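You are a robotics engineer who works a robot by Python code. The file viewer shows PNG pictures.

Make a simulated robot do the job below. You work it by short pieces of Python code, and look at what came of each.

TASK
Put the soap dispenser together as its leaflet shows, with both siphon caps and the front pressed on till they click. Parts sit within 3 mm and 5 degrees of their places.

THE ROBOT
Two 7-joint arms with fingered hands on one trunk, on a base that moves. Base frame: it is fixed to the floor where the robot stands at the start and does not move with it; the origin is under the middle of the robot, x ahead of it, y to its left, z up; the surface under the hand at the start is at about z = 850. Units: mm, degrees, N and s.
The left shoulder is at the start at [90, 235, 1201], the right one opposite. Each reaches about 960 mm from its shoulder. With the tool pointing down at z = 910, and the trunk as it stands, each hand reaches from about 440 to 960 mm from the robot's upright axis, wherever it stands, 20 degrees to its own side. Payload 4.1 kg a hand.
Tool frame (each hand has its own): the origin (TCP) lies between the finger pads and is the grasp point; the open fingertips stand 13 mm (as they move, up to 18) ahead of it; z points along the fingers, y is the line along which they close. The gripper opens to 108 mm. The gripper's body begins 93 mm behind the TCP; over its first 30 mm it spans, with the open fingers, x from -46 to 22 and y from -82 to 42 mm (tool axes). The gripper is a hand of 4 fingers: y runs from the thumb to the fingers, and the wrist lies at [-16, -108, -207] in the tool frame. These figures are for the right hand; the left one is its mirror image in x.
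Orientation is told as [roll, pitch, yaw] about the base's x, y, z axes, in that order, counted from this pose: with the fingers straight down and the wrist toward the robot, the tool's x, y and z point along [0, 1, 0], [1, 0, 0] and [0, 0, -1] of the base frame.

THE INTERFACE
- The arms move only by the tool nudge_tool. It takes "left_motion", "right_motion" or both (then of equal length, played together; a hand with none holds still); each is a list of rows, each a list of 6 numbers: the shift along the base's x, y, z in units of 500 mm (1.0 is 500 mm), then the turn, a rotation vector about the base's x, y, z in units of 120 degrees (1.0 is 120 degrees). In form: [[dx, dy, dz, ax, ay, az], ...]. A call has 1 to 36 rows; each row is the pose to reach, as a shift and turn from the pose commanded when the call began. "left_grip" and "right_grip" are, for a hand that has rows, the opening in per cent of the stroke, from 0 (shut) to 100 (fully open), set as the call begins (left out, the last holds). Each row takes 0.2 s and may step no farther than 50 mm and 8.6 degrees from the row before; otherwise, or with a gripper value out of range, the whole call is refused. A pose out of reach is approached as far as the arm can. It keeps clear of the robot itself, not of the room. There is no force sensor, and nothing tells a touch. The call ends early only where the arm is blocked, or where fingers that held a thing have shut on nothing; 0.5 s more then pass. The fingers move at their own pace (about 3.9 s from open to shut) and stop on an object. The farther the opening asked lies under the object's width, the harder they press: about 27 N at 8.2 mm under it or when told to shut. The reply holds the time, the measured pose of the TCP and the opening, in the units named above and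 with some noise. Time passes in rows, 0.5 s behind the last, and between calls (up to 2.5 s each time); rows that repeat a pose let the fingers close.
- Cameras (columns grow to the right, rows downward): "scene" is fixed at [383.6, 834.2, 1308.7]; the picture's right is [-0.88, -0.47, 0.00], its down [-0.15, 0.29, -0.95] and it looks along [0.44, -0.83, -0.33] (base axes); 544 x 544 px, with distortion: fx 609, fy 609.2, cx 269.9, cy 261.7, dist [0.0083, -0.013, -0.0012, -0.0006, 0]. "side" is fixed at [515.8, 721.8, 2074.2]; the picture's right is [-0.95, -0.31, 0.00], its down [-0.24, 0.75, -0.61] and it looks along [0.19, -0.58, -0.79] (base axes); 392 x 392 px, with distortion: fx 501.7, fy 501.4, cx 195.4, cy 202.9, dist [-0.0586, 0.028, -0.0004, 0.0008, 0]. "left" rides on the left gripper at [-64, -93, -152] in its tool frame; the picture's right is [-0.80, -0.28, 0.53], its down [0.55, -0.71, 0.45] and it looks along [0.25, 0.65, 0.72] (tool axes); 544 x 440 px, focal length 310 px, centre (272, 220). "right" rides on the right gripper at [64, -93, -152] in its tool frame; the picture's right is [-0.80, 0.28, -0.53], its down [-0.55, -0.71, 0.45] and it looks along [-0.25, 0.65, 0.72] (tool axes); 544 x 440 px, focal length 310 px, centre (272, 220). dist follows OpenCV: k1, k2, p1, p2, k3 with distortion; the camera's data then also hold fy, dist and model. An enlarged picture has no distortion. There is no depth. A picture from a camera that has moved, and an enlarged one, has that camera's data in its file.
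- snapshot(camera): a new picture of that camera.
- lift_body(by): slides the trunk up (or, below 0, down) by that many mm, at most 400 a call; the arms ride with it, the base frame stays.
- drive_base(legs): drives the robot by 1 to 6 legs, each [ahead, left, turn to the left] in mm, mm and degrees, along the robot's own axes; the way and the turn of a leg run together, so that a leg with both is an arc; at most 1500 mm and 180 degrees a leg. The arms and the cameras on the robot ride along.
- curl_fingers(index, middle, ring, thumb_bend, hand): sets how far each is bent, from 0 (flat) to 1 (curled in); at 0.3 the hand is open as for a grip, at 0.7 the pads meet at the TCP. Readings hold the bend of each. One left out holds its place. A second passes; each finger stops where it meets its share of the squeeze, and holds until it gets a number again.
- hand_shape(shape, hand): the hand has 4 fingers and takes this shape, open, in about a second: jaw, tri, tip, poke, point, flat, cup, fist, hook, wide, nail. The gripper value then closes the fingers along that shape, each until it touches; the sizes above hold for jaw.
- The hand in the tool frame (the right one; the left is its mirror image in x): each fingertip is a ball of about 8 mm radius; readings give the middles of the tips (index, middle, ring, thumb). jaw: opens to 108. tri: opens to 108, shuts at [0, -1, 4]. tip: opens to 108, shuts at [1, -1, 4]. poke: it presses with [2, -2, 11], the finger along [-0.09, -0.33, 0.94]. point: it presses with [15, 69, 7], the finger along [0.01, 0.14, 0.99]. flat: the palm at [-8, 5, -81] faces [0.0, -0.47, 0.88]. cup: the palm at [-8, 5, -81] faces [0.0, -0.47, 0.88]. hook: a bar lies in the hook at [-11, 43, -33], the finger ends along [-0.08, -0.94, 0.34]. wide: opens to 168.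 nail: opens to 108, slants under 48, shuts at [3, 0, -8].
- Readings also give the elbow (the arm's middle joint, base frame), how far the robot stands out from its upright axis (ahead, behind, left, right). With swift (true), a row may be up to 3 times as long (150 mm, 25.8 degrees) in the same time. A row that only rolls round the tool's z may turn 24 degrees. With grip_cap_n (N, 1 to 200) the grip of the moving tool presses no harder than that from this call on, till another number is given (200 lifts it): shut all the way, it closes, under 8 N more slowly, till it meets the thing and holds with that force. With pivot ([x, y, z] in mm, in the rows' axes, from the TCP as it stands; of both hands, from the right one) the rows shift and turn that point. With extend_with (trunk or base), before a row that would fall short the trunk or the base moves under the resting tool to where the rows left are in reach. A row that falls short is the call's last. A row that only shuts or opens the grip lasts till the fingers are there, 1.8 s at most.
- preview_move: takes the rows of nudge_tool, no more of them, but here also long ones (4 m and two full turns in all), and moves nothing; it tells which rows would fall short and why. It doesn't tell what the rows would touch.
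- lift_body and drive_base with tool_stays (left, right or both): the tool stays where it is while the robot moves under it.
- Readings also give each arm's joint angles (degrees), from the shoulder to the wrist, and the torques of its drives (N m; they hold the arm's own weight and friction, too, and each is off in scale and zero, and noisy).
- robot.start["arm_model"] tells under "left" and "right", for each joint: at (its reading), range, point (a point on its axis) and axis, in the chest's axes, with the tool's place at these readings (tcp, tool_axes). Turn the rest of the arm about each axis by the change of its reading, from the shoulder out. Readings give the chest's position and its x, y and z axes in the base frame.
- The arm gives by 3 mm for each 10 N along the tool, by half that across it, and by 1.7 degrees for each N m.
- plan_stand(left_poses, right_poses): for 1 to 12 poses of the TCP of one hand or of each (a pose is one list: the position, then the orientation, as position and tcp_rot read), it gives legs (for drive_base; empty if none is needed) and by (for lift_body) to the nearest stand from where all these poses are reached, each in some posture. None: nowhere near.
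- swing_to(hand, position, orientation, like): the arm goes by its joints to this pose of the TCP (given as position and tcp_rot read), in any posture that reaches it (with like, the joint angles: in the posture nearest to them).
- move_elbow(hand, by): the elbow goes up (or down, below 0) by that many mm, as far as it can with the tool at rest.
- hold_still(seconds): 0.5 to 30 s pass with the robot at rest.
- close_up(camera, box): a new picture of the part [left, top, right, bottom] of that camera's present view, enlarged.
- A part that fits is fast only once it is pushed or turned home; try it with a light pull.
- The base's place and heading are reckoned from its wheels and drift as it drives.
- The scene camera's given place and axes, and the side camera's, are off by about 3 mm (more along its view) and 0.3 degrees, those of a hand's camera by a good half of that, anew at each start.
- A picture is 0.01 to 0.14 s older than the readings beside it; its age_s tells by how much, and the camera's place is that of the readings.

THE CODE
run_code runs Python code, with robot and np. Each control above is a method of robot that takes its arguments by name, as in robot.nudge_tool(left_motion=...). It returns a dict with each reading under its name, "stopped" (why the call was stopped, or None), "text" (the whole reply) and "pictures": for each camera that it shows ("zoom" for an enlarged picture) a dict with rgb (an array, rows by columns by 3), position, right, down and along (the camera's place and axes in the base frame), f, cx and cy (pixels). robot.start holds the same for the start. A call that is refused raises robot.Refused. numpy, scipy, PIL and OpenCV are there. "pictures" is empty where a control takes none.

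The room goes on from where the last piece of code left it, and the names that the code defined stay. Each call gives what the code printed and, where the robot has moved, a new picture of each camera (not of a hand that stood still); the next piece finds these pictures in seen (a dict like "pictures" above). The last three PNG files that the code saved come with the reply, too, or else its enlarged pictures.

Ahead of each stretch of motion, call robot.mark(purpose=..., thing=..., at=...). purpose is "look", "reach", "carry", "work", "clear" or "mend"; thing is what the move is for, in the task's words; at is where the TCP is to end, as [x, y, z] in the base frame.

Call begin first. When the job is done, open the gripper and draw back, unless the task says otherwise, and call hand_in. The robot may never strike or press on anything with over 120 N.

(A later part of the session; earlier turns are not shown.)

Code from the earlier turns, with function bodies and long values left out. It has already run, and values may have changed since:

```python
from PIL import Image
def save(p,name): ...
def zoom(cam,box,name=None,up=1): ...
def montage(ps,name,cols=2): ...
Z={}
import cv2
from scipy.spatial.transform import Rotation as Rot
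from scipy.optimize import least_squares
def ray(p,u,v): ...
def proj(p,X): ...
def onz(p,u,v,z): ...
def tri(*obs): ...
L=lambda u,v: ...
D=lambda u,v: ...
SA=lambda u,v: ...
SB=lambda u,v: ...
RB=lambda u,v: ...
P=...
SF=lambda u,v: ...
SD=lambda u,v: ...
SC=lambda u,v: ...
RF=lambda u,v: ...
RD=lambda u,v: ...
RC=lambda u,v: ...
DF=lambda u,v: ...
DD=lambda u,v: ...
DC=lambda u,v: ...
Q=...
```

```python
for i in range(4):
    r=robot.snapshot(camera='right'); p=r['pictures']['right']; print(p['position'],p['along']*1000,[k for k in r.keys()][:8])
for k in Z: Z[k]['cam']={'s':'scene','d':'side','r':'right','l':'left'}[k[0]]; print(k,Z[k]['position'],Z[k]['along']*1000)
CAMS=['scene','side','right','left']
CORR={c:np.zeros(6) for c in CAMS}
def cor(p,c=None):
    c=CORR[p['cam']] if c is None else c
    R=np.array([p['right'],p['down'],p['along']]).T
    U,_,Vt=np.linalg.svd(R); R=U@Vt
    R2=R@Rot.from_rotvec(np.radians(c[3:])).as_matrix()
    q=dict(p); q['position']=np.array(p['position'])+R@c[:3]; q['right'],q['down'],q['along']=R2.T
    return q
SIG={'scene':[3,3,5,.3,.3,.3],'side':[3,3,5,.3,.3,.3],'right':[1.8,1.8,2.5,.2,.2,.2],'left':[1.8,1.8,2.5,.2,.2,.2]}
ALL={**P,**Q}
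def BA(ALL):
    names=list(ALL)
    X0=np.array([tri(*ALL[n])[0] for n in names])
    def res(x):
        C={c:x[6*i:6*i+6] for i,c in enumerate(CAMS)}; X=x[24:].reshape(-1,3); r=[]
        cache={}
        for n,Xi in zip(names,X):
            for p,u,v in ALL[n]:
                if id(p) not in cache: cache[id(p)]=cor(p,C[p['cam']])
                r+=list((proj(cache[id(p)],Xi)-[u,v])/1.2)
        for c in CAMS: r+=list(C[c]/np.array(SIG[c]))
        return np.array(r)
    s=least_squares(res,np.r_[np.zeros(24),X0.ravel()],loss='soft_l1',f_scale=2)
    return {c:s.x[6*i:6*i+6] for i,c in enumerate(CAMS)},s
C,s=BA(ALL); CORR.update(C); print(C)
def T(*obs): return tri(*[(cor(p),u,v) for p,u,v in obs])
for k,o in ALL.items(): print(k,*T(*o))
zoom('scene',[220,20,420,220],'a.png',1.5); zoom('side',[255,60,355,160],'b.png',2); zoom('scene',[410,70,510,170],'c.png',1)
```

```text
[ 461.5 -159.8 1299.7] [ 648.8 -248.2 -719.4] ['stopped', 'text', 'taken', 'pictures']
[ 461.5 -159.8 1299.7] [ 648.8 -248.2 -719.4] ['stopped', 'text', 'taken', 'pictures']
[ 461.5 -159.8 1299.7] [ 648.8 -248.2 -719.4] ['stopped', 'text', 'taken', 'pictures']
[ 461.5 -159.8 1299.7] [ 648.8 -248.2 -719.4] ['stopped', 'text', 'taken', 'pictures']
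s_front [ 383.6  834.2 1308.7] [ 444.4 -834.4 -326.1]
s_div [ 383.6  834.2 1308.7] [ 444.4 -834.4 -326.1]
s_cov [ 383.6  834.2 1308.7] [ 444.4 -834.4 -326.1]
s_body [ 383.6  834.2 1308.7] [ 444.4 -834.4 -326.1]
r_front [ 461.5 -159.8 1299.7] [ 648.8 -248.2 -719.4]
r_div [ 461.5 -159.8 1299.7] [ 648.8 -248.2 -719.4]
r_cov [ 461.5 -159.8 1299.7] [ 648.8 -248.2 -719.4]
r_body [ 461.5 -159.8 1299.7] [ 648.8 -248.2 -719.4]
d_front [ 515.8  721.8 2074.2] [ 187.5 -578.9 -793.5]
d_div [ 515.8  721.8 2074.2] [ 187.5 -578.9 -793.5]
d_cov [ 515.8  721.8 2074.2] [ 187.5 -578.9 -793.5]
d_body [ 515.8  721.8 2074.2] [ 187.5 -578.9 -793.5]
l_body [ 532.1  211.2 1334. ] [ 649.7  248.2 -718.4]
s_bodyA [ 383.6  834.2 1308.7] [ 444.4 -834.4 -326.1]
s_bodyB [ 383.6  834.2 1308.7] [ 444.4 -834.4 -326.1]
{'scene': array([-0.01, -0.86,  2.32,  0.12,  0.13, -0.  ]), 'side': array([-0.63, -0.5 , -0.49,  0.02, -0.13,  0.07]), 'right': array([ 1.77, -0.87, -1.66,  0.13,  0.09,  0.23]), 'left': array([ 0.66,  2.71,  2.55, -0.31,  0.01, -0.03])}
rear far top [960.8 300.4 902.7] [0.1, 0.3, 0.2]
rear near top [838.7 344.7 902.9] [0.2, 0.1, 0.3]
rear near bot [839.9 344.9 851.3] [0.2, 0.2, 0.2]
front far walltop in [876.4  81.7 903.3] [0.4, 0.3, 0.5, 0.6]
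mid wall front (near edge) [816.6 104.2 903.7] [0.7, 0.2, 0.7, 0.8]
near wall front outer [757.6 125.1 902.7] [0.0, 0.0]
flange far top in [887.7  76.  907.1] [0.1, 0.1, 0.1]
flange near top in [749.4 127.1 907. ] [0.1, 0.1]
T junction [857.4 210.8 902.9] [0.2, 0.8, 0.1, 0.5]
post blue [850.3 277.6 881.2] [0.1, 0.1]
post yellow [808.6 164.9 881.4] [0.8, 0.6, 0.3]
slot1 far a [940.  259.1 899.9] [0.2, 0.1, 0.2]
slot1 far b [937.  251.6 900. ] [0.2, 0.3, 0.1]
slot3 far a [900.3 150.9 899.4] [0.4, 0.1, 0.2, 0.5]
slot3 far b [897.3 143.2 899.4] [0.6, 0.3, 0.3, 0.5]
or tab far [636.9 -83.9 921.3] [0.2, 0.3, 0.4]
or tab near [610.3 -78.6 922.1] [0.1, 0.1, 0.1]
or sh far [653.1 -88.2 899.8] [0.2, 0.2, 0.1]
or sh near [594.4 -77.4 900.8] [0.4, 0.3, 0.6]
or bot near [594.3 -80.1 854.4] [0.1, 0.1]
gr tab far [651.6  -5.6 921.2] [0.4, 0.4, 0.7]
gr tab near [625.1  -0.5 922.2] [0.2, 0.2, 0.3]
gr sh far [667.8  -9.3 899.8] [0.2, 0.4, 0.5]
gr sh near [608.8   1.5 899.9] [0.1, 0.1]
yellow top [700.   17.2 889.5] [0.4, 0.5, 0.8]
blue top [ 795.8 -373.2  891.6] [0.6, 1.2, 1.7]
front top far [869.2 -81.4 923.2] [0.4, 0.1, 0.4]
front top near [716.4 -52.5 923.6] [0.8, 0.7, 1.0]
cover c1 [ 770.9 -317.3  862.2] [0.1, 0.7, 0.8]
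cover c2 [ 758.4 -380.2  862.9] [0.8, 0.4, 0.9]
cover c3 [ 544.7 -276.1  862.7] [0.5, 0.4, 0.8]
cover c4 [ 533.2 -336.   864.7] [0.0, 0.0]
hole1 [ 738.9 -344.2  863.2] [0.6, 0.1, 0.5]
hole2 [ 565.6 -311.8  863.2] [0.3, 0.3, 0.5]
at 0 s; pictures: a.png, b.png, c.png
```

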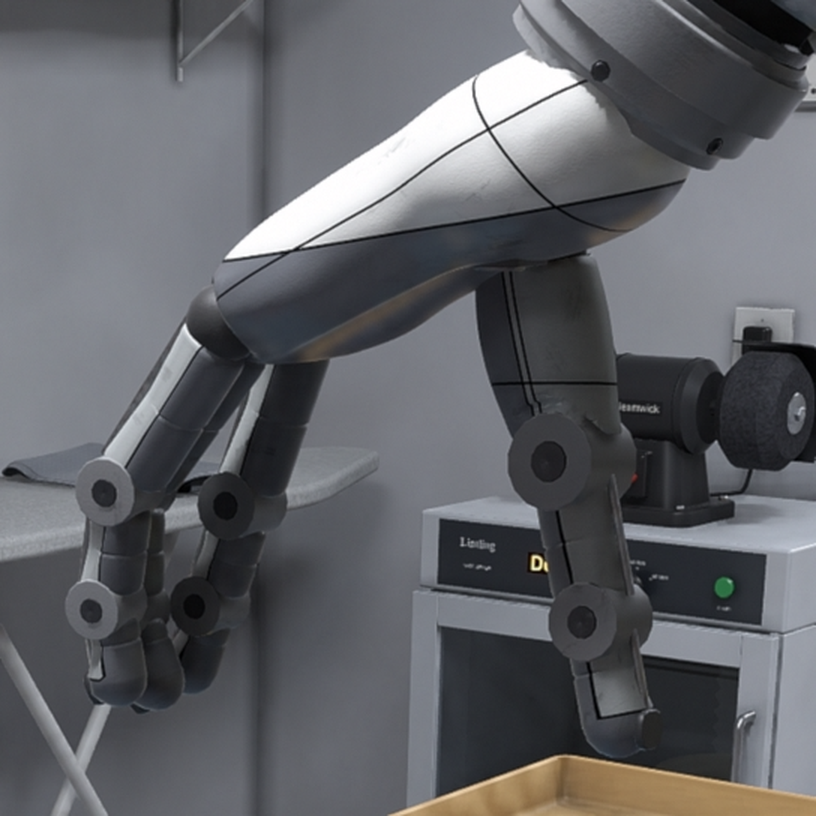

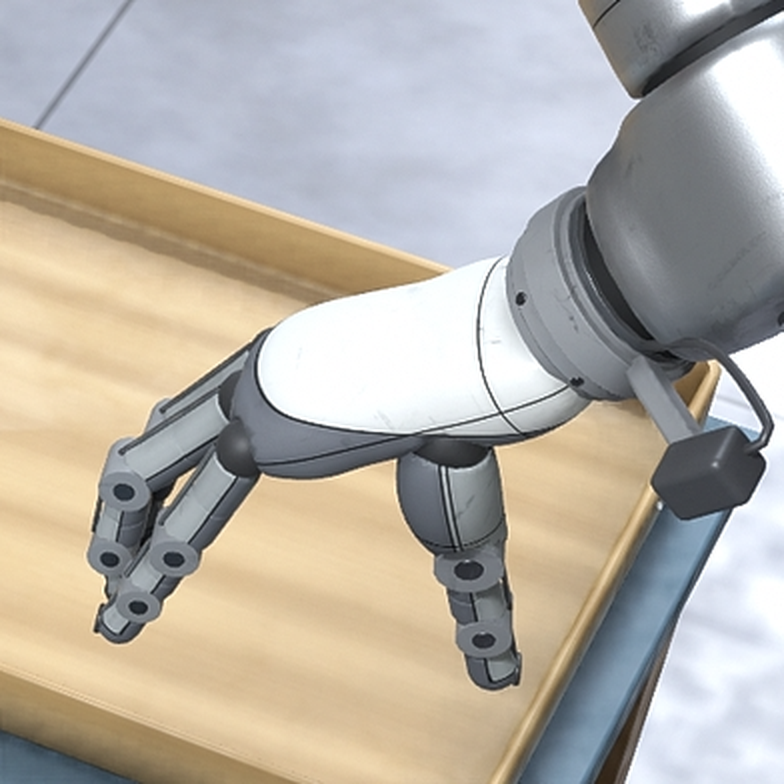

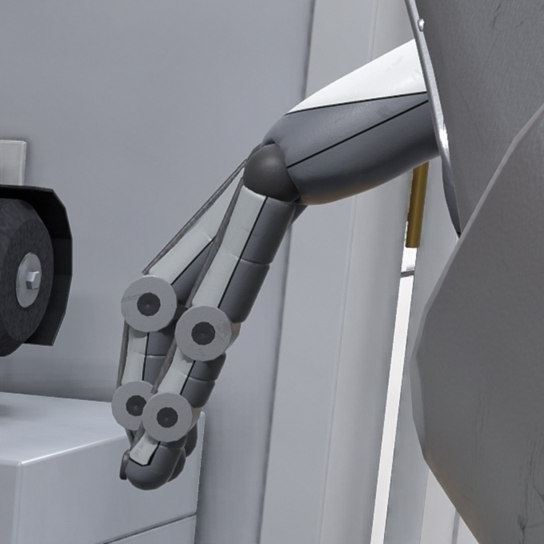

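```python
S0={k:dict(v,cam=k) for k,v in robot.start['pictures'].items()}
sd=cor(S0['side']); sc=cor(S0['scene']); lf=cor(S0['left'])
print('edge',onz(sd,212,385,851),onz(sd,345,127,851),onz(lf,540,365,851),onz(lf,165,438,851),onz(sc,275,544,851))
print('leaflet top right',T((S0['side'],95,140),(S0['scene'],180,162.5)),'bottom right',T((S0['side'],146,223),(S0['scene'],237.5,311)))
print('leaflet top left',onz(lf,196,62,1085))
for z in (200,300,400): print('base',z,onz(sd,340,345,z),onz(sd,378,324,z))
zoom('side',[292,292,392,392],'a.png',2)
def R_of(rpy):
    return Rot.from_euler('xyz',rpy,degrees=True).as_matrix()@np.array([[0,1,0],[1,0,0],[0,0,-1.]]).T
poses=[[623,-81,914,0,0,79],[912,265,916,0,0,70],[638,-3,914,0,0,79],[796,-373,885,0,0,70],[850,277,900,0,0,70],[652,-328,873,0,0,80],[829,221,915,0,0,-20],[793,-67,915,0,0,-100],[817,97,915,0,0,70]]
print(robot.plan_stand(right_poses=poses[:7]))
print(robot.plan_stand(right_poses=poses))
print(robot.plan_stand(right_poses=poses[7:]))
print(robot.plan_stand(left_poses=poses[7:]))
print(robot.plan_stand(left_poses=[[793,-67,915,0,0,80],[817,97,915,0,0,-110]]))
```

```text
edge [599.7  345.86 851.  ] [ 414.64 -649.13  851.  ] [555.56 149.22 851.  ] [669.37 726.93 851.  ] [603.49 407.47 851.  ]
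leaflet top right (array([1068.6,  -98.7, 1113.8]), [0.0, 0.0]) bottom right (array([921.3, -48.9, 859.9]), [2.5, 2.5])
leaflet top left [1259.02  326.27 1085.  ]
base 200 [ 213.93 -153.62  200.  ] [  80.75 -287.26  200.  ]
base 300 [ 230.06 -106.93  300.  ] [ 103.99 -233.44  300.  ]
base 400 [246.2  -60.23 400.  ] [ 127.23 -179.61  400.  ]
{'stopped': None, 'text': 'legs: [[225.0, 75.0, 0.0], [0.0, 0.0, 15.0]]\nby: 0.0', 'legs': [[225.0, 75.0, 0.0], [0.0, 0.0, 15.0]], 'by': 0.0, 'pictures': {}}
{'stopped': None, 'text': 'legs: [[225.0, 75.0, 0.0], [0.0, 0.0, 15.0]]\nby: 0.0', 'legs': [[225.0, 75.0, 0.0], [0.0, 0.0, 15.0]], 'by': 0.0, 'pictures': {}}
{'stopped': None, 'text': 'legs: [[150.0, 150.0, 0.0]]\nby: 0.0', 'legs': [[150.0, 150.0, 0.0]], 'by': 0.0, 'pictures': {}}
{'stopped': None, 'text': 'legs: [[150.0, 0.0, 0.0], [0.0, 0.0, -15.0]]\nby: 0.0', 'legs': [[150.0, 0.0, 0.0], [0.0, 0.0, -15.0]], 'by': 0.0, 'pictures': {}}
{'stopped': None, 'text': 'legs: [[150.0, -75.0, 0.0], [0.0, 0.0, -15.0]]\nby: 0.0', 'legs': [[150.0, -75.0, 0.0], [0.0, 0.0, -15.0]], 'by': 0.0, 'pictures': {}}
at 0 s; pictures: scene, side, a.png
```

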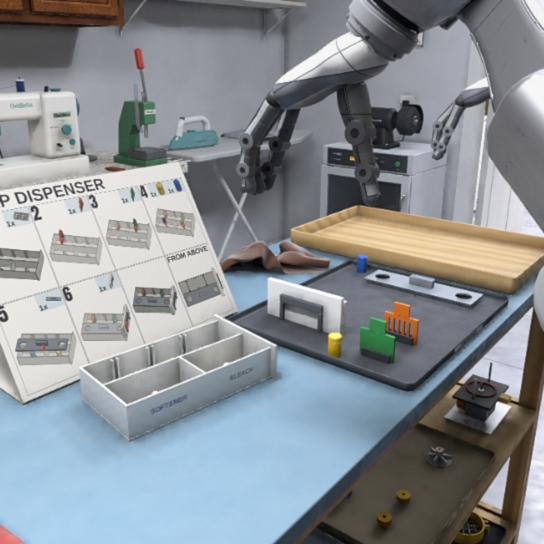

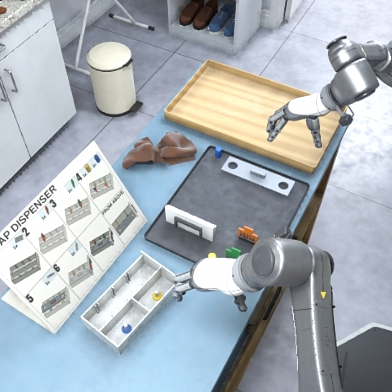

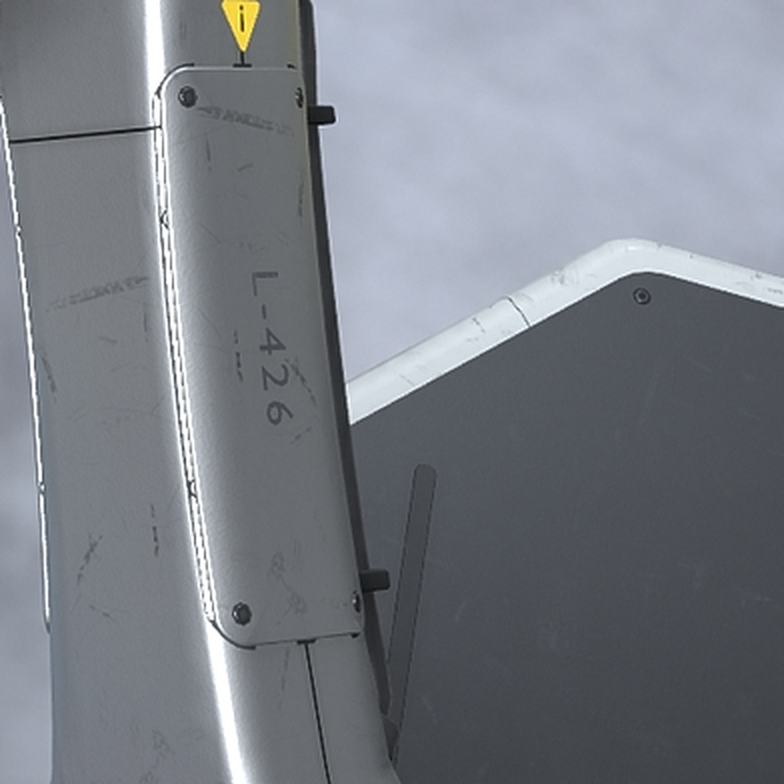

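```python
AM=robot.start['arm_model']
def fk(hand,q):
    m=AM[hand]; R=np.eye(3); t=np.zeros(3); pts=[]
    for a,p,q0,qi in zip(m['axis'],m['point'],m['at'],q):
        p=np.array(p); pts.append(R@p+t)
        Ri=Rot.from_rotvec(np.array(a)/np.linalg.norm(a)*np.radians(qi-q0)).as_matrix()
        t=R@(p-Ri@p)+t; R=R@Ri
    return R@np.array(m['tcp'])+t, R@np.array(m['tool_axes']).T, np.array(pts)
for e in (2,20,40,60,90,120):
    q=list(AM['right']['at']); q[3]=e; pts=fk('right',q)[2]; print(e,np.linalg.norm(pts[5]-pts[1]))
def rel(pose,stand):
    x,y,h=stand; Rz=Rot.from_euler('z',-h,degrees=True)
    p=Rz.apply(np.array(pose[:3],float)-[x,y,0]); return list(p)+[pose[3]-h]
def prev(seq,stand,hand='right'):
    p0=np.array(robot.start[hand+'_position']); rows=[]
    for s in seq:
        r=rel(s,stand); rows.append(list((np.array(r[:3])-p0)/500)+[0,0,r[3]/120])
    return robot.preview_move(**{hand+'_motion':rows})
seq=[[623,-81,980,79],[623,-81,914,79],[623,-81,990,79],[912,265,990,70],[912,265,916,70],[912,265,990,70],[638,-3,914,79],[796,-373,990,70],[796,-373,885,70],[850,277,990,70],[850,277,895,70],[652,-328,950,80],[652,-328,873,80],[829,221,980,-20],[829,221,915,-20],[793,-67,990,-101],[793,-67,915,-101],[793,-67,1000,-101],[780,0,1000,-15],[817,97,1000,70],[817,97,915,70]]
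for st in [(170,75,15),(150,100,15),(180,120,0),(150,150,10)]:
    r=prev(seq,st); print(st,r['text'])
```

```text
2 715.7557797138135
20 704.5339278190693
40 671.8813879336241
60 618.9793414300813
90 505.4471119037453
120 358.41178542795484
Traceback (most recent call last):
  File "code8", line 22, in <module>
    r=prev(seq,st); print(st,r['text'])
  File "code8", line 19, in prev
    return robot.preview_move(**{hand+'_motion':rows})
           ~~~~~~~~~~~~~~~~~~^^^^^^^^^^^^^^^^^^^^^^^^^
Refused: row 15 goes too far
at 0 s; pictures: scene, side
```

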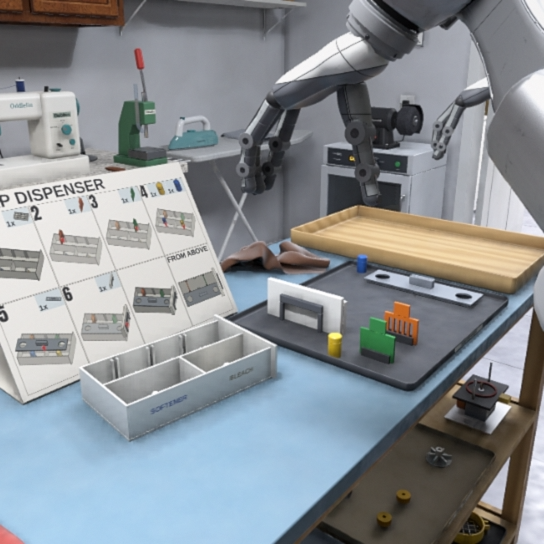

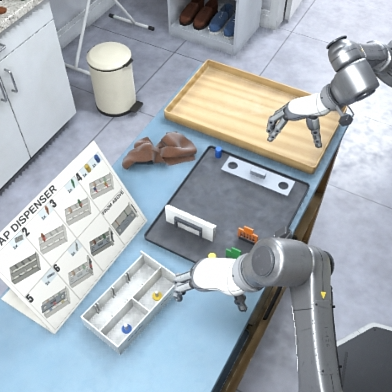

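```python
for st in [(170,75,15),(150,120,15),(180,160,0),(170,150,10),(180,120,20)]:
    print('==',st)
    for sq in (seq[:11],seq[11:]):
        r=prev(sq,st); print(r['text'])
```

```text
== (170, 75, 15)
right hand would fall short: row 1, 2, 3, 4, 5, 6, 7, 8, 9, 10, 11 (row 1: joint 7 at its end (1 is at the shoulder); short by 78.0 mm and 21.0 degrees; another posture of the arm reaches the last pose; with extend_with the robot looks for a place from which the rows are in reach)
right fingertips at the last pose, as now bent (base frame): [[736.0, 75.0, 893.0], [752.0, 65.0, 893.0], [767.0, 55.0, 897.0], [679.0, -34.0, 895.0]]
right hand would fall short: row 1, 2, 3, 9, 10 (row 1: joint 7 at its end (1 is at the shoulder); short by 232.0 mm and 37.0 degrees; another posture of the arm reaches the last pose; with extend_with the robot looks for a place from which the rows are in reach)
right fingertips at the last pose, as now bent (base frame): [[658.0, -90.0, 913.0], [674.0, -100.0, 913.0], [688.0, -111.0, 917.0], [601.0, -199.0, 915.0]]
== (150, 120, 15)
right hand would fall short: row 1, 2, 3, 4, 5, 6, 7, 8, 9, 10, 11 (row 1: joint 7 at its end (1 is at the shoulder); short by 99.0 mm and 26.0 degrees; another posture of the arm reaches the last pose; with extend_with the robot looks for a place from which the rows are in reach)
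right fingertips at the last pose, as now bent (base frame): [[744.0, 27.0, 893.0], [760.0, 16.0, 893.0], [775.0, 6.0, 897.0], [687.0, -83.0, 895.0]]
right hand would fall short: row 1, 2, 3, 9, 10 (row 1: joint 7 at its end (1 is at the shoulder); short by 264.0 mm and 39.0 degrees; another posture of the arm reaches the last pose; with extend_with the robot looks for a place from which the rows are in reach)
right fingertips at the last pose, as now bent (base frame): [[665.0, -139.0, 913.0], [681.0, -149.0, 913.0], [696.0, -159.0, 917.0], [608.0, -248.0, 915.0]]
== (180, 160, 0)
right hand would fall short: row 1, 2, 3, 4, 5, 6, 7, 8, 9, 10, 11 (row 1: joint 7 at its end (1 is at the shoulder); short by 90.0 mm and 36.0 degrees; another posture of the arm reaches the last pose; with extend_with the robot looks for a place from which the rows are in reach)
right fingertips at the last pose, as now bent (base frame): [[682.0, 178.0, 893.0], [700.0, 173.0, 893.0], [717.0, 167.0, 897.0], [655.0, 58.0, 895.0]]
right hand would fall short: row 1, 2, 3, 9, 10 (row 1: joint 7 at its end (1 is at the shoulder); short by 215.0 mm and 51.0 degrees; another posture of the arm reaches the last pose; with extend_with the robot looks for a place from which the rows are in reach)
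right fingertips at the last pose, as now bent (base frame): [[649.0, -2.0, 913.0], [667.0, -7.0, 913.0], [684.0, -13.0, 917.0], [622.0, -122.0, 915.0]]
== (170, 150, 10)
right hand would fall short: row 1, 2, 3, 4, 5, 6, 7, 8, 9, 10, 11 (row 1: joint 7 at its end (1 is at the shoulder); short by 103.0 mm and 30.0 degrees; another posture of the arm reaches the last pose; with extend_with the robot looks for a place from which the rows are in reach)
right fingertips at the last pose, as now bent (base frame): [[714.0, 65.0, 893.0], [731.0, 57.0, 893.0], [746.0, 48.0, 897.0], [667.0, -48.0, 895.0]]
right hand would fall short: row 1, 2, 3, 9, 10 (row 1: joint 7 at its end (1 is at the shoulder); short by 260.0 mm and 44.0 degrees; another posture of the arm reaches the last pose; with extend_with the robot looks for a place from which the rows are in reach)
right fingertips at the last pose, as now bent (base frame): [[650.0, -106.0, 913.0], [667.0, -115.0, 913.0], [683.0, -124.0, 917.0], [603.0, -220.0, 915.0]]
== (180, 120, 20)
right hand would fall short: row 1, 2, 3, 4, 5, 6, 7, 8, 9, 10, 11 (row 1: joint 7 at its end (1 is at the shoulder); short by 113.0 mm and 23.0 degrees; another posture of the arm reaches the last pose; with extend_with the robot looks for a place from which the rows are in reach)
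right fingertips at the last pose, as now bent (base frame): [[715.0, -28.0, 893.0], [730.0, -40.0, 893.0], [744.0, -51.0, 897.0], [649.0, -132.0, 895.0]]
right hand would fall short: row 1, 2, 3, 9, 10 (row 1: joint 7 at its end (1 is at the shoulder); short by 290.0 mm and 36.0 degrees; another posture of the arm reaches the last pose; with extend_with the robot looks for a place from which the rows are in reach)
right fingertips at the last pose, as now bent (base frame): [[622.0, -186.0, 913.0], [638.0, -198.0, 913.0], [651.0, -209.0, 917.0], [556.0, -290.0, 915.0]]
at 0 s; pictures: scene, side
```

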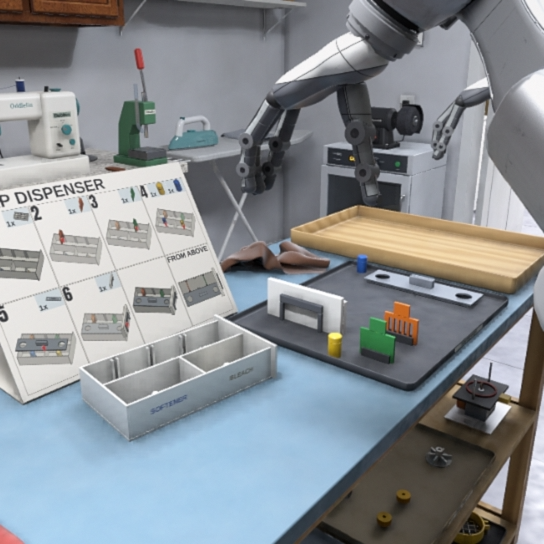

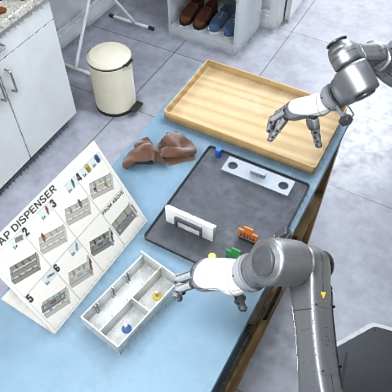

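```python
def Ryaw(y): return R_of([0,0,y])
def ik(hand,pos,R,q0,stand=(0,0,0),cz=1187.3,w=0.02):
    Rz=Rot.from_euler('z',-stand[2],degrees=True).as_matrix()
    p=Rz@(np.array(pos,float)-[stand[0],stand[1],0])-[7,0,cz-4]; Rc=Rz@R
    rg=np.array(AM[hand]['range']); mid=rg.mean(1); hw=(rg[:,1]-rg[:,0])/2
    def f(q):
        t,Rt,pts=fk(hand,q)
        return np.r_[(t-p),Rot.from_matrix(Rt@Rc.T).as_rotvec()*300, 3*((q-mid)/hw)**4, w*(q-q0)/10]
    s=least_squares(f,np.clip(q0,rg[:,0]+1,rg[:,1]-1),bounds=(rg[:,0],rg[:,1]),max_nfev=60)
    q=s.x; el=Rz.T@(fk(hand,q)[2][3]+[7,0,cz])+[stand[0],stand[1],0]
    return q,np.linalg.norm(s.fun[:6]),np.min(np.minimum(q-rg[:,0],rg[:,1]-q)),el
qA=np.array([69,67,-31,115,72,-99,54.])
import time;t0=time.time()
for st in [(180,130,15)]:
  for cz in (1187,1260):
    print(st,cz); q=qA
    for s_ in seq:
        q,e,m,el=ik('right',s_[:3],Ryaw(s_[3]),q,st,cz); print(s_,q.round(0),round(e,1),round(m),el.round(0))
print(time.time()-t0)
```

```text
(180, 130, 15) 1187
[623, -81, 980, 79] [ -9. 130.  -6. 144. 143. -17. -50.] 0.2 0 [ 435. -355. 1428.]
[623, -81, 914, 79] [-35. 131.   6. 143. 128.  -5. -44.] 0.2 1 [ 489. -343. 1403.]
[623, -81, 990, 79] [ -5. 130.  -7. 144. 144. -19. -50.] 0.2 0 [ 427. -357. 1430.]
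[912, 265, 990, 70] [-66. 147.  61. 115.  85. -14.  25.] 169.1 0 [ 593. -248. 1373.]
[912, 265, 916, 70] [-66. 147.  53. 117.  72.  -8.  34.] 200.8 0 [ 593. -250. 1369.]
[912, 265, 990, 70] [-66. 147.  61. 115.  85. -14.  25.] 169.1 0 [ 593. -248. 1373.]
[638, -3, 914, 79] [-62. 132.  23. 132.  -8.   3.  85.] 0.1 4 [ 534. -340. 1354.]
[796, -373, 990, 70] [-51. 125.  -6.  73.  11.  63.  61.] 0.1 15 [ 487. -379. 1350.]
[796, -373, 885, 70] [-66. 135. -10.  83.  38.  55.  38.] 21.7 0 [ 539. -341. 1342.]
[850, 277, 990, 70] [-66. 147.  61. 120.  76. -15.  35.] 150.1 0 [ 593. -248. 1373.]
[850, 277, 895, 70] [-66. 147.  51. 122.  59.  -8.  47.] 194.5 0 [ 593. -251. 1369.]
[652, -328, 950, 80] [-33.  73.  42. 114. 115. -85. -58.] 0.0 30 [ 309. -461. 1116.]
[652, -328, 873, 80] [-31.  69.  32. 112. 109. -80. -64.] 0.0 32 [ 306. -455. 1088.]
[829, 221, 980, -20] [ 101.   41. -102.  113.   67.  -85.  131.] 0.0 30 [ 701.  -78. 1312.]
[829, 221, 915, -20] [  92.   39. -101.  111.   59.  -86.  133.] 0.0 29 [ 713.  -77. 1250.]
[793, -67, 990, -101] [ 128.   49. -145.  116.  116.  -72.  172.] 0.2 0 [ 628. -116. 1453.]
[793, -67, 915, -101] [ 120.   44. -147.  113.  115.  -65.  172.] 13.5 0 [ 660.  -87. 1410.]
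[793, -67, 1000, -101] [ 128.   51. -143.  117.  115.  -75.  172.] 0.2 0 [ 625. -127. 1454.]
[780, 0, 1000, -15] [ 88.  79. -95. 142.  52. -85. 118.] 0.1 2 [ 615. -315. 1293.]
[817, 97, 1000, 70] [ 62.  70. -55. 121.  84. -56.   9.] 0.0 23 [ 631. -312. 1188.]
[817, 97, 915, 70] [ 51.  65. -54. 119.  74. -54.   8.] 0.0 25 [ 624. -308. 1123.]
(180, 130, 15) 1260
[623, -81, 980, 79] [-13.  87.   0. 144.  91. -49. -19.] 10.3 0 [ 407. -454. 1238.]
[623, -81, 914, 79] [-13.  73.  -7. 143.  77. -57. -20.] 0.1 1 [ 383. -441. 1142.]
[623, -81, 990, 79] [-14.  93.   0. 144.  95. -43. -20.] 11.6 0 [ 414. -452. 1279.]
[912, 265, 990, 70] [ 68.  39. -62.  87.  75. -55.   4.] 0.0 57 [ 701. -129. 1192.]
[912, 265, 916, 70] [ 62.  35. -62.  82.  70. -52.   0.] 0.0 58 [ 689. -120. 1145.]
[912, 265, 990, 70] [ 69.  40. -63.  87.  76. -54.   4.] 0.0 57 [ 702. -130. 1197.]
[638, -3, 914, 79] [  75.   88. -121.  140.   24.  -16.   39.] 0.1 4 [ 560. -376. 1327.]
[796, -373, 990, 70] [  5.  96. -17.  83. 134. -65. -74.] 0.0 30 [ 448. -440. 1296.]
[796, -373, 885, 70] [  0.  73.   1.  80. 108. -74. -70.] 0.0 41 [ 439. -428. 1151.]
[850, 277, 990, 70] [ 67.  42. -65. 100.  67. -56.  17.] 0.0 44 [ 697. -148. 1189.]
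[850, 277, 895, 70] [ 58.  37. -65.  94.  60. -51.  13.] 0.0 50 [ 678. -138. 1123.]
[652, -328, 950, 80] [  72.  116. -107.  110.  148.  -47.  -95.] 0.0 16 [ 395. -434. 1388.]
[652, -328, 873, 80] [-35.  92.   5. 105. 130. -49. -84.] 0.1 31 [ 370. -462. 1281.]
[829, 221, 980, -20] [  99.   37. -111.  111.   62.  -78.  138.] 0.2 33 [ 706.  -54. 1363.]
[829, 221, 915, -20] [ 81.  35. -98. 106.  49. -88. 132.] 0.0 27 [ 714.  -78. 1245.]
[793, -67, 990, -101] [ 120.   44. -147.  113.  115.  -65.  172.] 13.1 0 [ 659.  -88. 1484.]
[793, -67, 915, -101] [ 111.   39. -147.  107.  114.  -61.  172.] 24.9 0 [ 688.  -69. 1426.]
[793, -67, 1000, -101] [ 121.   44. -147.  113.  115.  -66.  172.] 11.2 0 [ 655.  -90. 1491.]
[780, 0, 1000, -15] [ 72.  74. -91. 139.  40. -87. 119.] 0.1 5 [ 628. -315. 1298.]
[817, 97, 1000, 70] [ 56.  68. -60. 120.  76. -51.   9.] 0.0 24 [ 629. -311. 1225.]
[817, 97, 915, 70] [ 45.  61. -56. 115.  67. -50.   6.] 0.0 29 [ 615. -302. 1150.]
2.985609531402588
at 0 s; pictures: none, as the robot has not moved
```

```python
def prevM(sq,st): return prev([[s[0],-s[1],s[2],-s[3]] for s in sq],(st[0],-st[1],-st[2]),'left')
def short(r): return r['text'].split('\n')[0][:170]
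Ldiv=[[623,-81,990,-101],[623,-81,914,-101],[623,-81,990,-101],[912,265,990,-110],[912,265,912,-110],[912,265,990,-110],[638,-3,990,-101],[638,-3,914,-101],[700,17,883,-110],[808,165,895,-110]]
Lfr=[[793,-67,990,-101],[793,-67,912,-101],[793,-67,1000,-101],[760,0,1000,-15],[817,97,1000,70],[817,97,912,70]]
Rcap=[[796,-373,990,70],[796,-373,885,70],[850,277,990,70],[850,277,895,70],[652,-328,950,80],[652,-328,873,80],[829,221,980,-20],[829,221,915,-20]]
Lcap=[[796,-373,990,-70],[796,-373,885,-70],[850,277,990,-110],[850,277,895,-110],[652,-328,950,-100],[652,-328,873,-100],[829,221,980,-20],[829,221,915,-20]]
for st in [(170,-40,-15),(170,0,-10),(190,0,0),(170,60,0),(180,130,15),(180,200,0),(190,260,-10)]:
    print('==',st)
    print('L div',short(prev(Ldiv,st,'left')))
    print('L cap',short(prev(Lcap,st,'left')))
    print('L fr ',short(prev(Lfr,st,'left')))
    print('R div',short(prevM(seq[:7],st)))
    print('R cap',short(prevM(Rcap,st)))
    print('R fr ',short(prevM(Lfr,st)))
```

```text
== (170, -40, -15)
L div every row is in reach
L cap every row is in reach
L fr  every row is in reach
R div left hand would fall short: row 4, 5, 6, 7 (row 4: the arm would meet the other arm; short by 237.0 mm and 4.0 degrees; another posture of the arm reaches the last pose; 
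R cap left hand would fall short: row 3, 4, 5, 7, 8 (row 3: the arm would meet the other arm; short by 230.0 mm and 0.0 degrees; no clear posture reaches the last pose from her
R fr  left hand would fall short: row 1, 2, 3, 4, 5, 6 (row 1: the arm would meet the other arm; short by 84.0 mm and 16.0 degrees; the last pose is in reach with the trunk mov
== (170, 0, -10)
L div every row is in reach
L cap left hand would fall short: row 1, 2 (row 1: the arm would meet the other arm; short by 12.0 mm and 1.0 degrees; another posture of the arm reaches the last pose; with ex
L fr  every row is in reach
R div left hand would fall short: row 4, 5, 6, 7 (row 4: the arm would meet the other arm; short by 155.0 mm and 3.0 degrees; another posture of the arm reaches the last pose; 
R cap left hand would fall short: row 3, 4, 5, 7, 8 (row 3: the arm would meet the other arm; short by 132.0 mm and 0.0 degrees; no clear posture reaches the last pose from her
R fr  every row is in reach
== (190, 0, 0)
L div every row is in reach
L cap left hand would fall short: row 1, 2, 3, 5, 6 (row 1: the arm would meet the other arm; short by 128.0 mm and 13.0 degrees; another posture of the arm reaches the last po
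L fr  every row is in reach
R div left hand would fall short: row 5, 6 (row 5: the arm would meet the other arm; short by 69.0 mm and 0.0 degrees; another posture of the arm reaches the last pose; with ex
R cap left hand would fall short: row 3, 4, 7, 8 (row 3: the arm would meet the other arm; short by 24.0 mm and 0.0 degrees; the last pose is in reach with the trunk moved by 5
R fr  every row is in reach
== (170, 60, 0)
L div every row is in reach
L cap left hand would fall short: row 1, 2, 3, 5, 6, 7 (row 1: the arm would meet the other arm; short by 199.0 mm and 19.0 degrees; another posture of the arm reaches the last
L fr  every row is in reach
R div every row is in reach
R cap every row is in reach
R fr  every row is in reach
== (180, 130, 15)
L div left hand would fall short: row 4, 5, 6, 7, 8, 9, 10 (row 4: the arm would meet the other arm; short by 425.0 mm and 8.0 degrees; another posture of the arm reaches the l
L cap left hand would fall short: row 1, 2, 3, 5, 6, 7 (row 1: the arm would meet the other arm; short by 464.0 mm and 41.0 degrees; another posture of the arm reaches the last
L fr  left hand would fall short: row 1, 2, 3, 4, 5, 6 (row 1: the arm would meet the other arm; short by 103.0 mm and 19.0 degrees; the last pose is in reach with the trunk mo
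R div left hand would fall short: row 4, 5, 6, 7 (row 4: joint 1, 2 at its end (1 is at the shoulder); short by 211.0 mm and 5.0 degrees; another posture of the arm reaches the
R cap every row is in reach
R fr  left hand would fall short: row 2 (row 2: joint 3, 7 at its end (1 is at the shoulder); short by 39.0 mm and 1.0 degrees; another posture of the arm reaches the last pose
== (180, 200, 0)
L div left hand would fall short: row 1, 2, 3 (row 1: the arm would meet the other arm; short by 13.0 mm and 2.0 degrees; another posture of the arm reaches the last pose; with
L cap left hand would fall short: row 1, 2, 3, 5, 6, 7 (row 1: the arm would meet the other arm; short by 348.0 mm and 28.0 degrees; another posture of the arm reaches the last
L fr  left hand would fall short: row 1, 2, 3, 4, 5, 6 (row 1: the arm would meet the other arm; short by 16.0 mm and 3.0 degrees; the last pose is in reach with the trunk move
R div every row is in reach
R cap every row is in reach
R fr  every row is in reach
== (190, 260, -10)
L div every row is in reach
L cap left hand would fall short: row 1, 2, 3, 5, 6, 7 (row 1: the arm would meet the other arm; short by 299.0 mm and 22.0 degrees; another posture of the arm reaches the last
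L fr  left hand would fall short: row 5, 6 (row 5: the arm would meet the other arm; short by 40.0 mm and 31.0 degrees; another posture of the arm reaches the last pose; with e
R div every row is in reach
R cap left hand would fall short: row 2 (row 2: the arm is stretched; short by 35.0 mm and 0.0 degrees; another posture of the arm reaches the last pose; with extend_with the r
R fr  every row is in reach
at 0 s; pictures: scene, side
```

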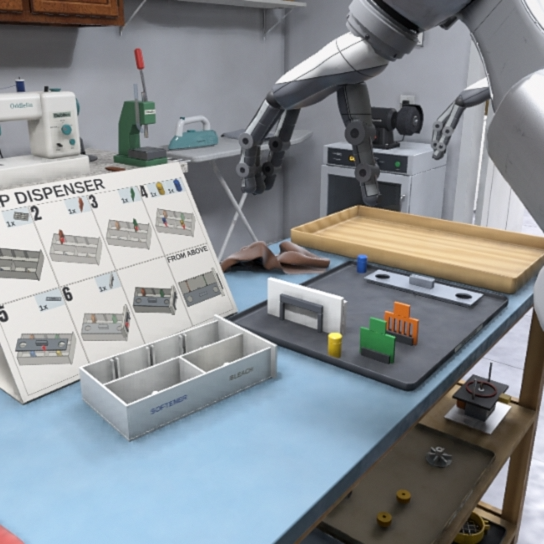

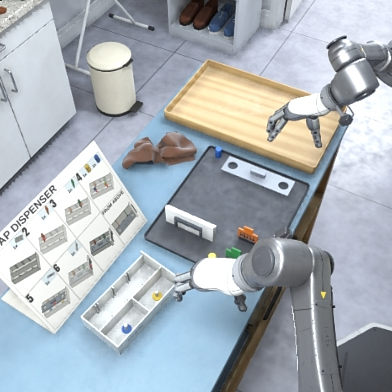

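```python
_zoom=zoom
def zoom(cam,box,name=None,up=1):
    p=_zoom(cam,box,name,up); p['cam']=cam; return p
SIZE={'scene':(544,544),'side':(392,392),'left':(544,440),'right':(544,440)}
def snap(cam):
    p=robot.snapshot(camera=cam)['pictures'][cam]; p['cam']=cam; return p
def zat(cam,X,k=6,name=None,up=1):
    p=cor(snap(cam)); u,v=proj(p,X); W,H=SIZE[cam]; w=int(round(W/k));h=int(round(H/k))
    l=int(np.clip(round(u-w/2),0,W-w)); t=int(np.clip(round(v-h/2),0,H-h))
    return zoom(cam,[l,t,l+w,t+h],name,up)
for st in [(170,-30,-20),(170,-35,-18)]:
    print('L div',short(prev(Ldiv,st,'left')));print('L cap',short(prev(Lcap,st,'left')));print('L fr ',short(prev(Lcap[-2:]+Lfr,st,'left')))
Z['l_slot1']=zat('left',[925,260,885],9);Z['l_slot3']=zat('left',[885,152,885],9);Z['l_pb']=zat('left',[850,277,872],12);Z['l_py']=zat('left',[808,165,872],12)
montage([Z[k] for k in ['l_slot1','l_slot3','l_pb','l_py']],'a.png')
Z['r_f1']=zat('right',[718,-58,890],10);Z['r_f2']=zat('right',[862,-88,890],10);Z['r_fl']=zat('right',[880,78,880],10);Z['r_or']=zat('right',[623,-81,888],8)
montage([Z[k] for k in ['r_f1','r_f2','r_fl','r_or']],'b.png')
Z['s_c1']=zat('scene',[760,-340,865],10);Z['s_c2']=zat('scene',[548,-300,862],10);Z['s_y']=zat('scene',[700,17,872],12);Z['s_f']=zat('scene',[720,-55,888],9)
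montage([Z[k] for k in ['s_c1','s_c2','s_y','s_f']],'c.png')
```

```text
L div every row is in reach
L cap every row is in reach
L fr  every row is in reach
L div every row is in reach
L cap every row is in reach
L fr  every row is in reach
at 0 s; pictures: scene, side, a.png, b.png, c.png
```

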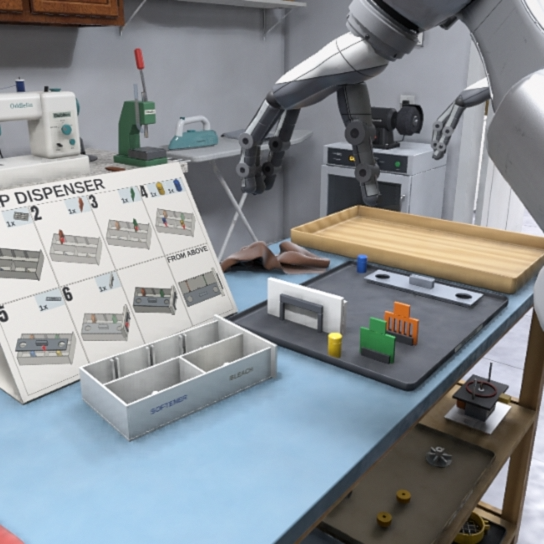

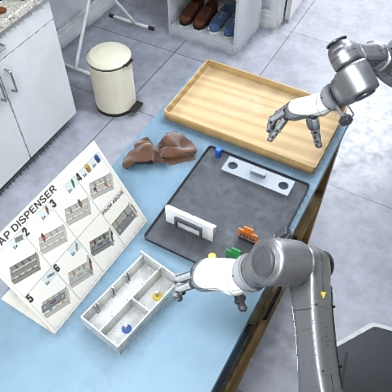

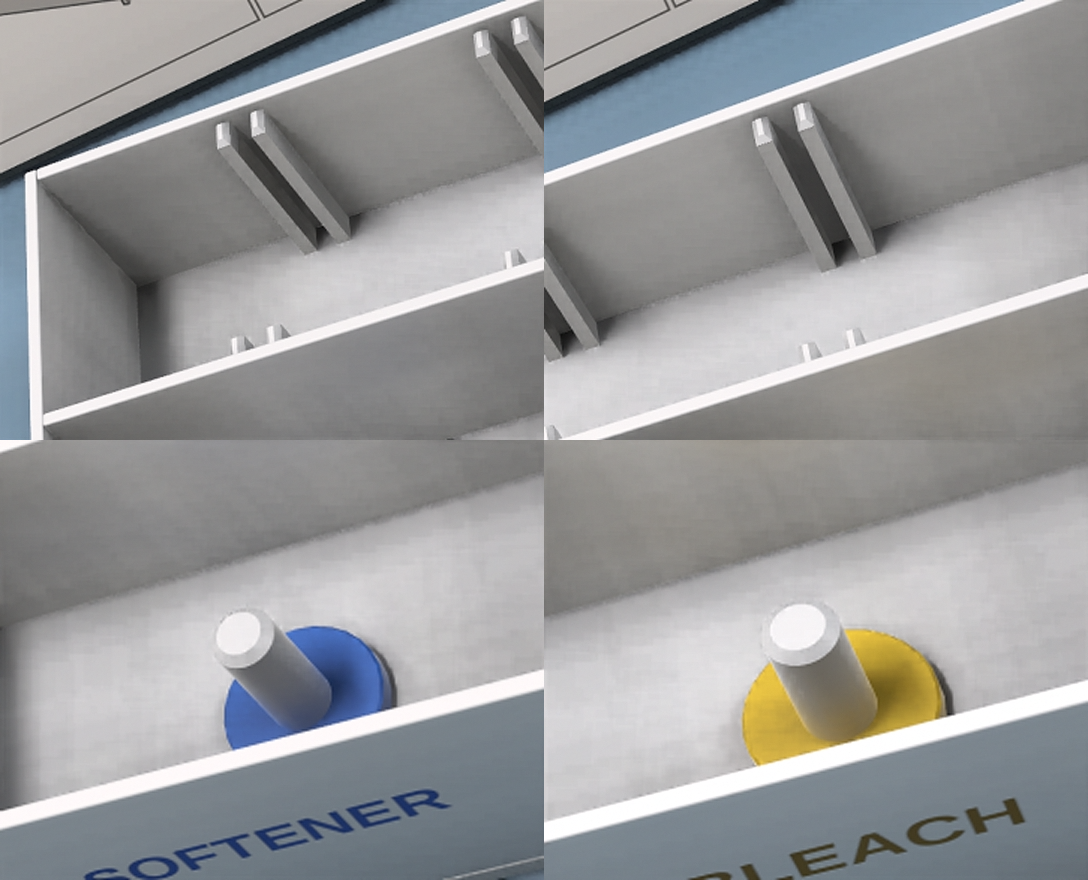

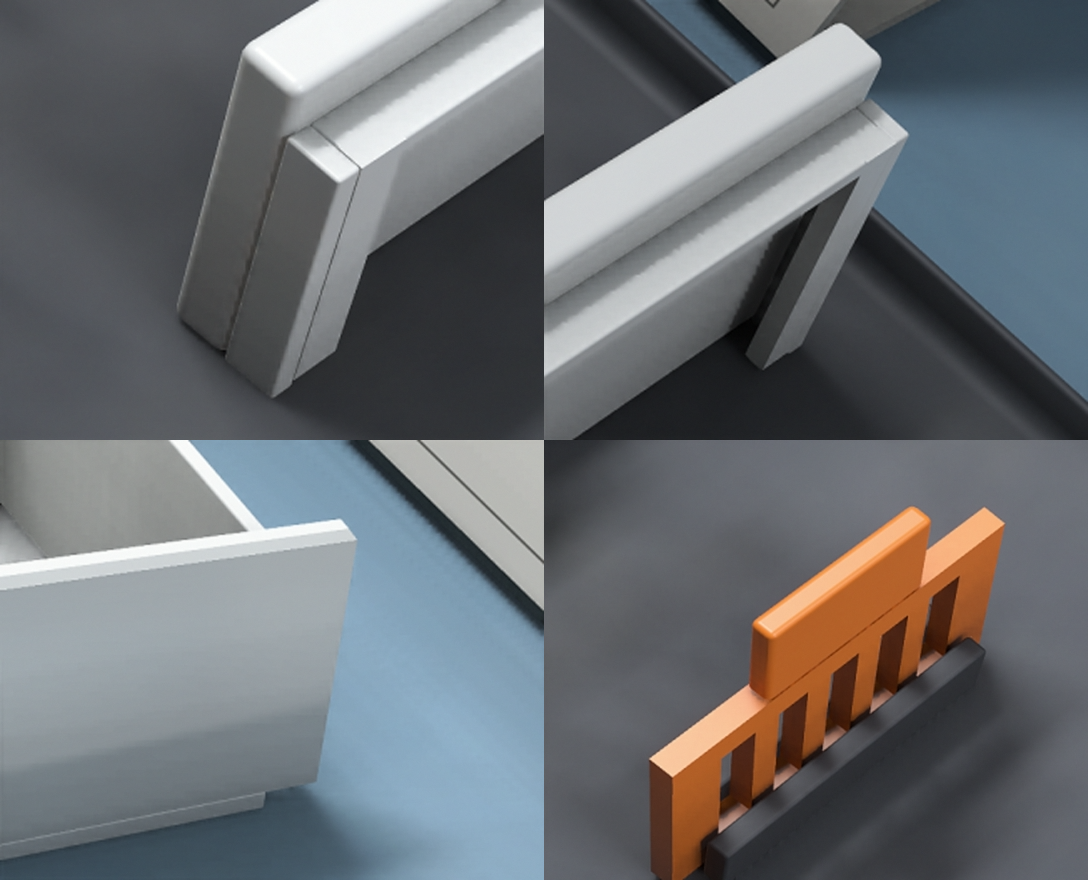

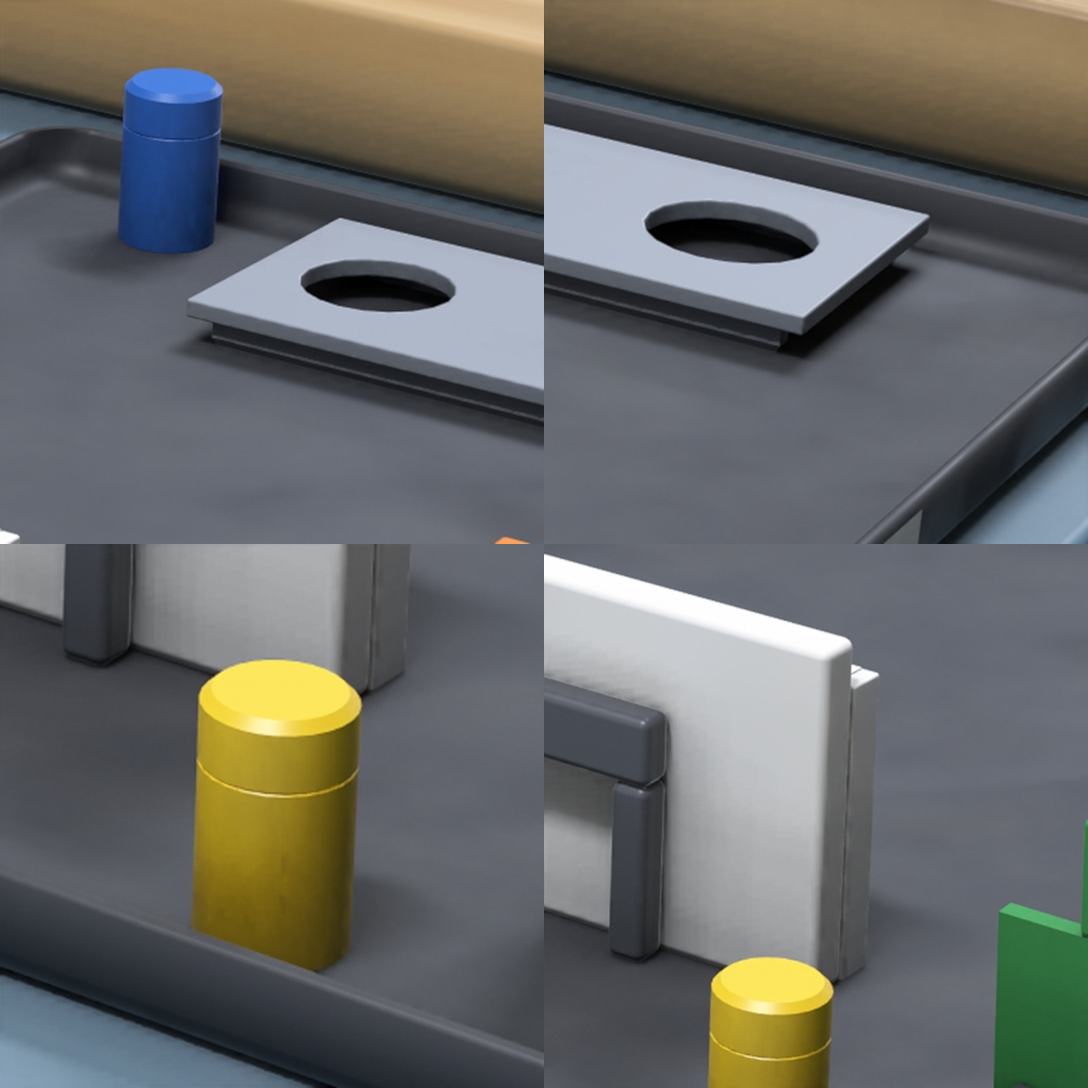

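```python
def Rz(a): return Rot.from_euler('z',a,degrees=True).as_matrix()
B0=np.array([838.7,344.7,902.9]); BA_=-20.15
def toB(X): return Rz(BA_).T@(np.asarray(X)-B0)
def frB(x): return (Rz(BA_)@np.asarray(x,float).T).T+B0
def OZ(p,u,v,z): return onz(cor(p),u,v,z)
for k in P: print(k,toB(T(*P[k])[0]))
p=Z['l_slot1']
for n,u,v,z in [('corner out',25,172,0),('corner in',37,179,0),('mid far edge',42,414,0),('mid near edge',43,426,0),('mid far2',543,258,0),('mid near2',543,271,0),('rib a ridge',221,130,-3),('rib b ridge',257,118,-3),('near rib a',236,338,-3),('near rib b',273,326,-3),('rib a L',216,150,-5.5),('rib a R',230,147,-5.5),('rib b L',252,138,-5.5),('rib b R',266,134,-5.5)]: print(n,toB(OZ(p,u,v,902.9+z)))
p=Z['l_slot3']
for n,u,v,z in [('rib a ridge',762,125,-3),('rib b ridge',803,111,-3),('near rib a',807,344,-3),('near rib b',852,330,-3)]: print(n,toB(OZ(p,u-544,v,902.9+z)))
p=Z['l_pb']
for n,u,v,z in [('blue',239,633,-21.7),('L',213,640,-23.5),('R',275,637,-23.5),('near wall in',300,732,0),('near wall out',300,751,0)]: print(n,toB(OZ(p,u,v-440,902.9+z)))
p=Z['l_py']
for n,u,v,z in [('yellow',797,627,-21.7),('L',761,636,-23.5),('R',840,630,-23.5)]: print(n,toB(OZ(p,u-544,v-440,902.9+z)))
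p=Z['r_fl']
for n,u,v,z in [('flange ridge',342,519,4),('flange out',356,540,2),('wall out',266,529,0)]: print(n,toB(OZ(p,u,v-440,902.9+z)))
p=Z['r_or']
c=[OZ(p,u-544,v-440,900) for u,v in [(650,759),(670,776),(985,508),(1005,523)]]; print(np.array(c),np.linalg.norm(c[0]-c[1]),np.linalg.norm(c[0]-c[2]),np.mean(c,0),np.degrees(np.arctan2(*(c[2]+c[3]-c[0]-c[1])[1::-1])))
for k,w,X in [('s_y',163,[700,17,886]),('s_c1',99,[796,-373,886])]:
    p=cor(Z[k]); print(k,w/p['f']*((np.array(X)-p['position'])@p['along']))
```

```text
rear far top [129.89   0.47  -0.2 ]
rear near top [0. 0. 0.]
rear near bot [  1.06   0.6  -51.6 ]
front far walltop in [ 125.99 -233.92    0.4 ]
mid wall front (near edge) [  62.1  -233.39    0.8 ]
near wall front outer [  -0.49 -234.1    -0.2 ]
flange far top in [ 138.56 -235.37    4.2 ]
flange near top in [  -8.88 -235.04    4.1 ]
T junction [  63.68 -119.26    0.  ]
post blue [ 34.  -59.  -21.7]
post yellow [  33.68 -179.16  -21.5 ]
slot1 far a [124.59 -45.47  -3.  ]
slot1 far b [124.35 -53.54  -2.9 ]
slot3 far a [ 124.59 -160.72   -3.5 ]
slot3 far b [ 124.43 -168.98   -3.5 ]
corner out [130.01   0.09   0.  ]
corner in [126.94  -2.82   0.  ]
mid far edge [66.47 -2.38  0.  ]
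mid near edge [63.49 -2.53  0.  ]
mid far2 [  65.7  -109.87    0.  ]
mid near2 [  62.83 -109.52    0.  ]
rib a ridge [124.9  -45.35  -3.  ]
rib b ridge [124.66 -53.64  -3.  ]
near rib a [ 72.01 -45.3   -3.  ]
near rib b [ 72.04 -53.42  -3.  ]
rib a L [122.29 -42.81  -5.5 ]
rib a R [121.77 -46.03  -5.5 ]
rib b L [122.08 -51.14  -5.5 ]
rib b R [121.82 -54.33  -5.5 ]
rib a ridge [ 124.37 -160.45   -3.  ]
rib b ridge [ 124.2  -168.26   -3.  ]
near rib a [  71.62 -160.21   -3.  ]
near rib b [  71.53 -168.29   -3.  ]
blue [ 34.33 -58.57 -21.7 ]
L [ 35.5 -53.7 -23.5]
R [ 33.08 -63.42 -23.5 ]
near wall in [  2.89 -74.29   0.  ]
near wall out [ -0.   -74.01   0.  ]
yellow [  33.88 -178.47  -21.7 ]
L [  35.16 -173.6   -23.5 ]
R [  32.73 -183.36  -23.5 ]
flange ridge [ 139.97 -236.03    4.  ]
flange out [ 140.93 -238.56    2.  ]
wall out [ 129.98 -232.26    0.  ]
[[594.31 -75.39 900.  ]
 [593.54 -78.91 900.  ]
 [652.83 -86.35 900.  ]
 [652.33 -90.1  900.  ]] 3.6100496536892552 59.531235046859486 [623.25 -82.69 900.  ] -10.692431483152205
s_y 21.221318557729106
s_c1 21.417384371345804
at 0 s; pictures: none, as the robot has not moved
```

```python
LAST={}
def show(r,h='left'):
    LAST.update({k:v for k,v in r.items() if k!='pictures'})
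    print('t',r.get('t'),'stopped',r['stopped'])
    for k in ['position','tcp_rot','opening','bend','fingertips','joint angles','joint torques','elbow']: print(' ',k,np.asarray(r[h+'_'+k]).tolist())
    print('  chest',np.asarray(r['chest position']).tolist(),'robot',r['robot x, y, heading'])
robot.mark(purpose='reach',thing='orange divider',at=[623,-83,916])
r=robot.drive_base(legs=[[172,0,-19]]); print(r['text']); LAST.update(r)
```

```text
t: 2.3
left_position: [851.3, 38.1, 1181.4]
left_tcp_rot: [0.1, 0.0, -18.4]
left_opening: 107.3
left_shape: jaw
left_bend: [0.3, 0.3, 0.3, 0.3]
left_fingertips: [[-8.9, 61.3, 3.9], [10.0, 60.4, 4.0], [27.3, 61.6, 0.7], [6.8, -61.3, 1.9]]
left_joint angles: [68.5, 69.4, -35.7, 121.4, 71.2, -96.2, 60.8]
left_joint torques: [17.37, 8.47, 7.05, -1.45, -1.28, 0.31, -0.15]
left_elbow: [655.5, 371.7, 1221.5]
right_position: [627.2, -415.1, 1147.8]
right_tcp_rot: [0.0, 0.1, -18.4]
right_opening: 108.2
right_shape: jaw
right_bend: [0.3, 0.3, 0.3, 0.3]
right_fingertips: [[8.7, 61.1, 4.1], [-10.3, 61.7, 4.2], [-28.1, 61.8, 0.1], [-7.0, -61.3, 1.5]]
right_joint angles: [69.3, 67.7, -31.1, 115.2, -108.1, 99.5, -125.5]
right_joint torques: [18.52, 9.0, 8.61, -1.72, -0.11, -0.54, -0.06]
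right_elbow: [327.7, -631.5, 1224.8]
trunk travel left (down, up): [-695.0, 245.0]
robot x, y, heading: [168.8, -27.1, -18.5]
stands out: [705.0, 289.0, 611.0, 607.0]
chest position: [175.6, -28.3, 1187.7]
chest axes: [[0.9487, -0.3162, -0.0036], [0.3163, 0.9487, -0.0001], [0.0035, -0.001, 1.0]]
at 2 s; pictures: scene, right, left, side
```

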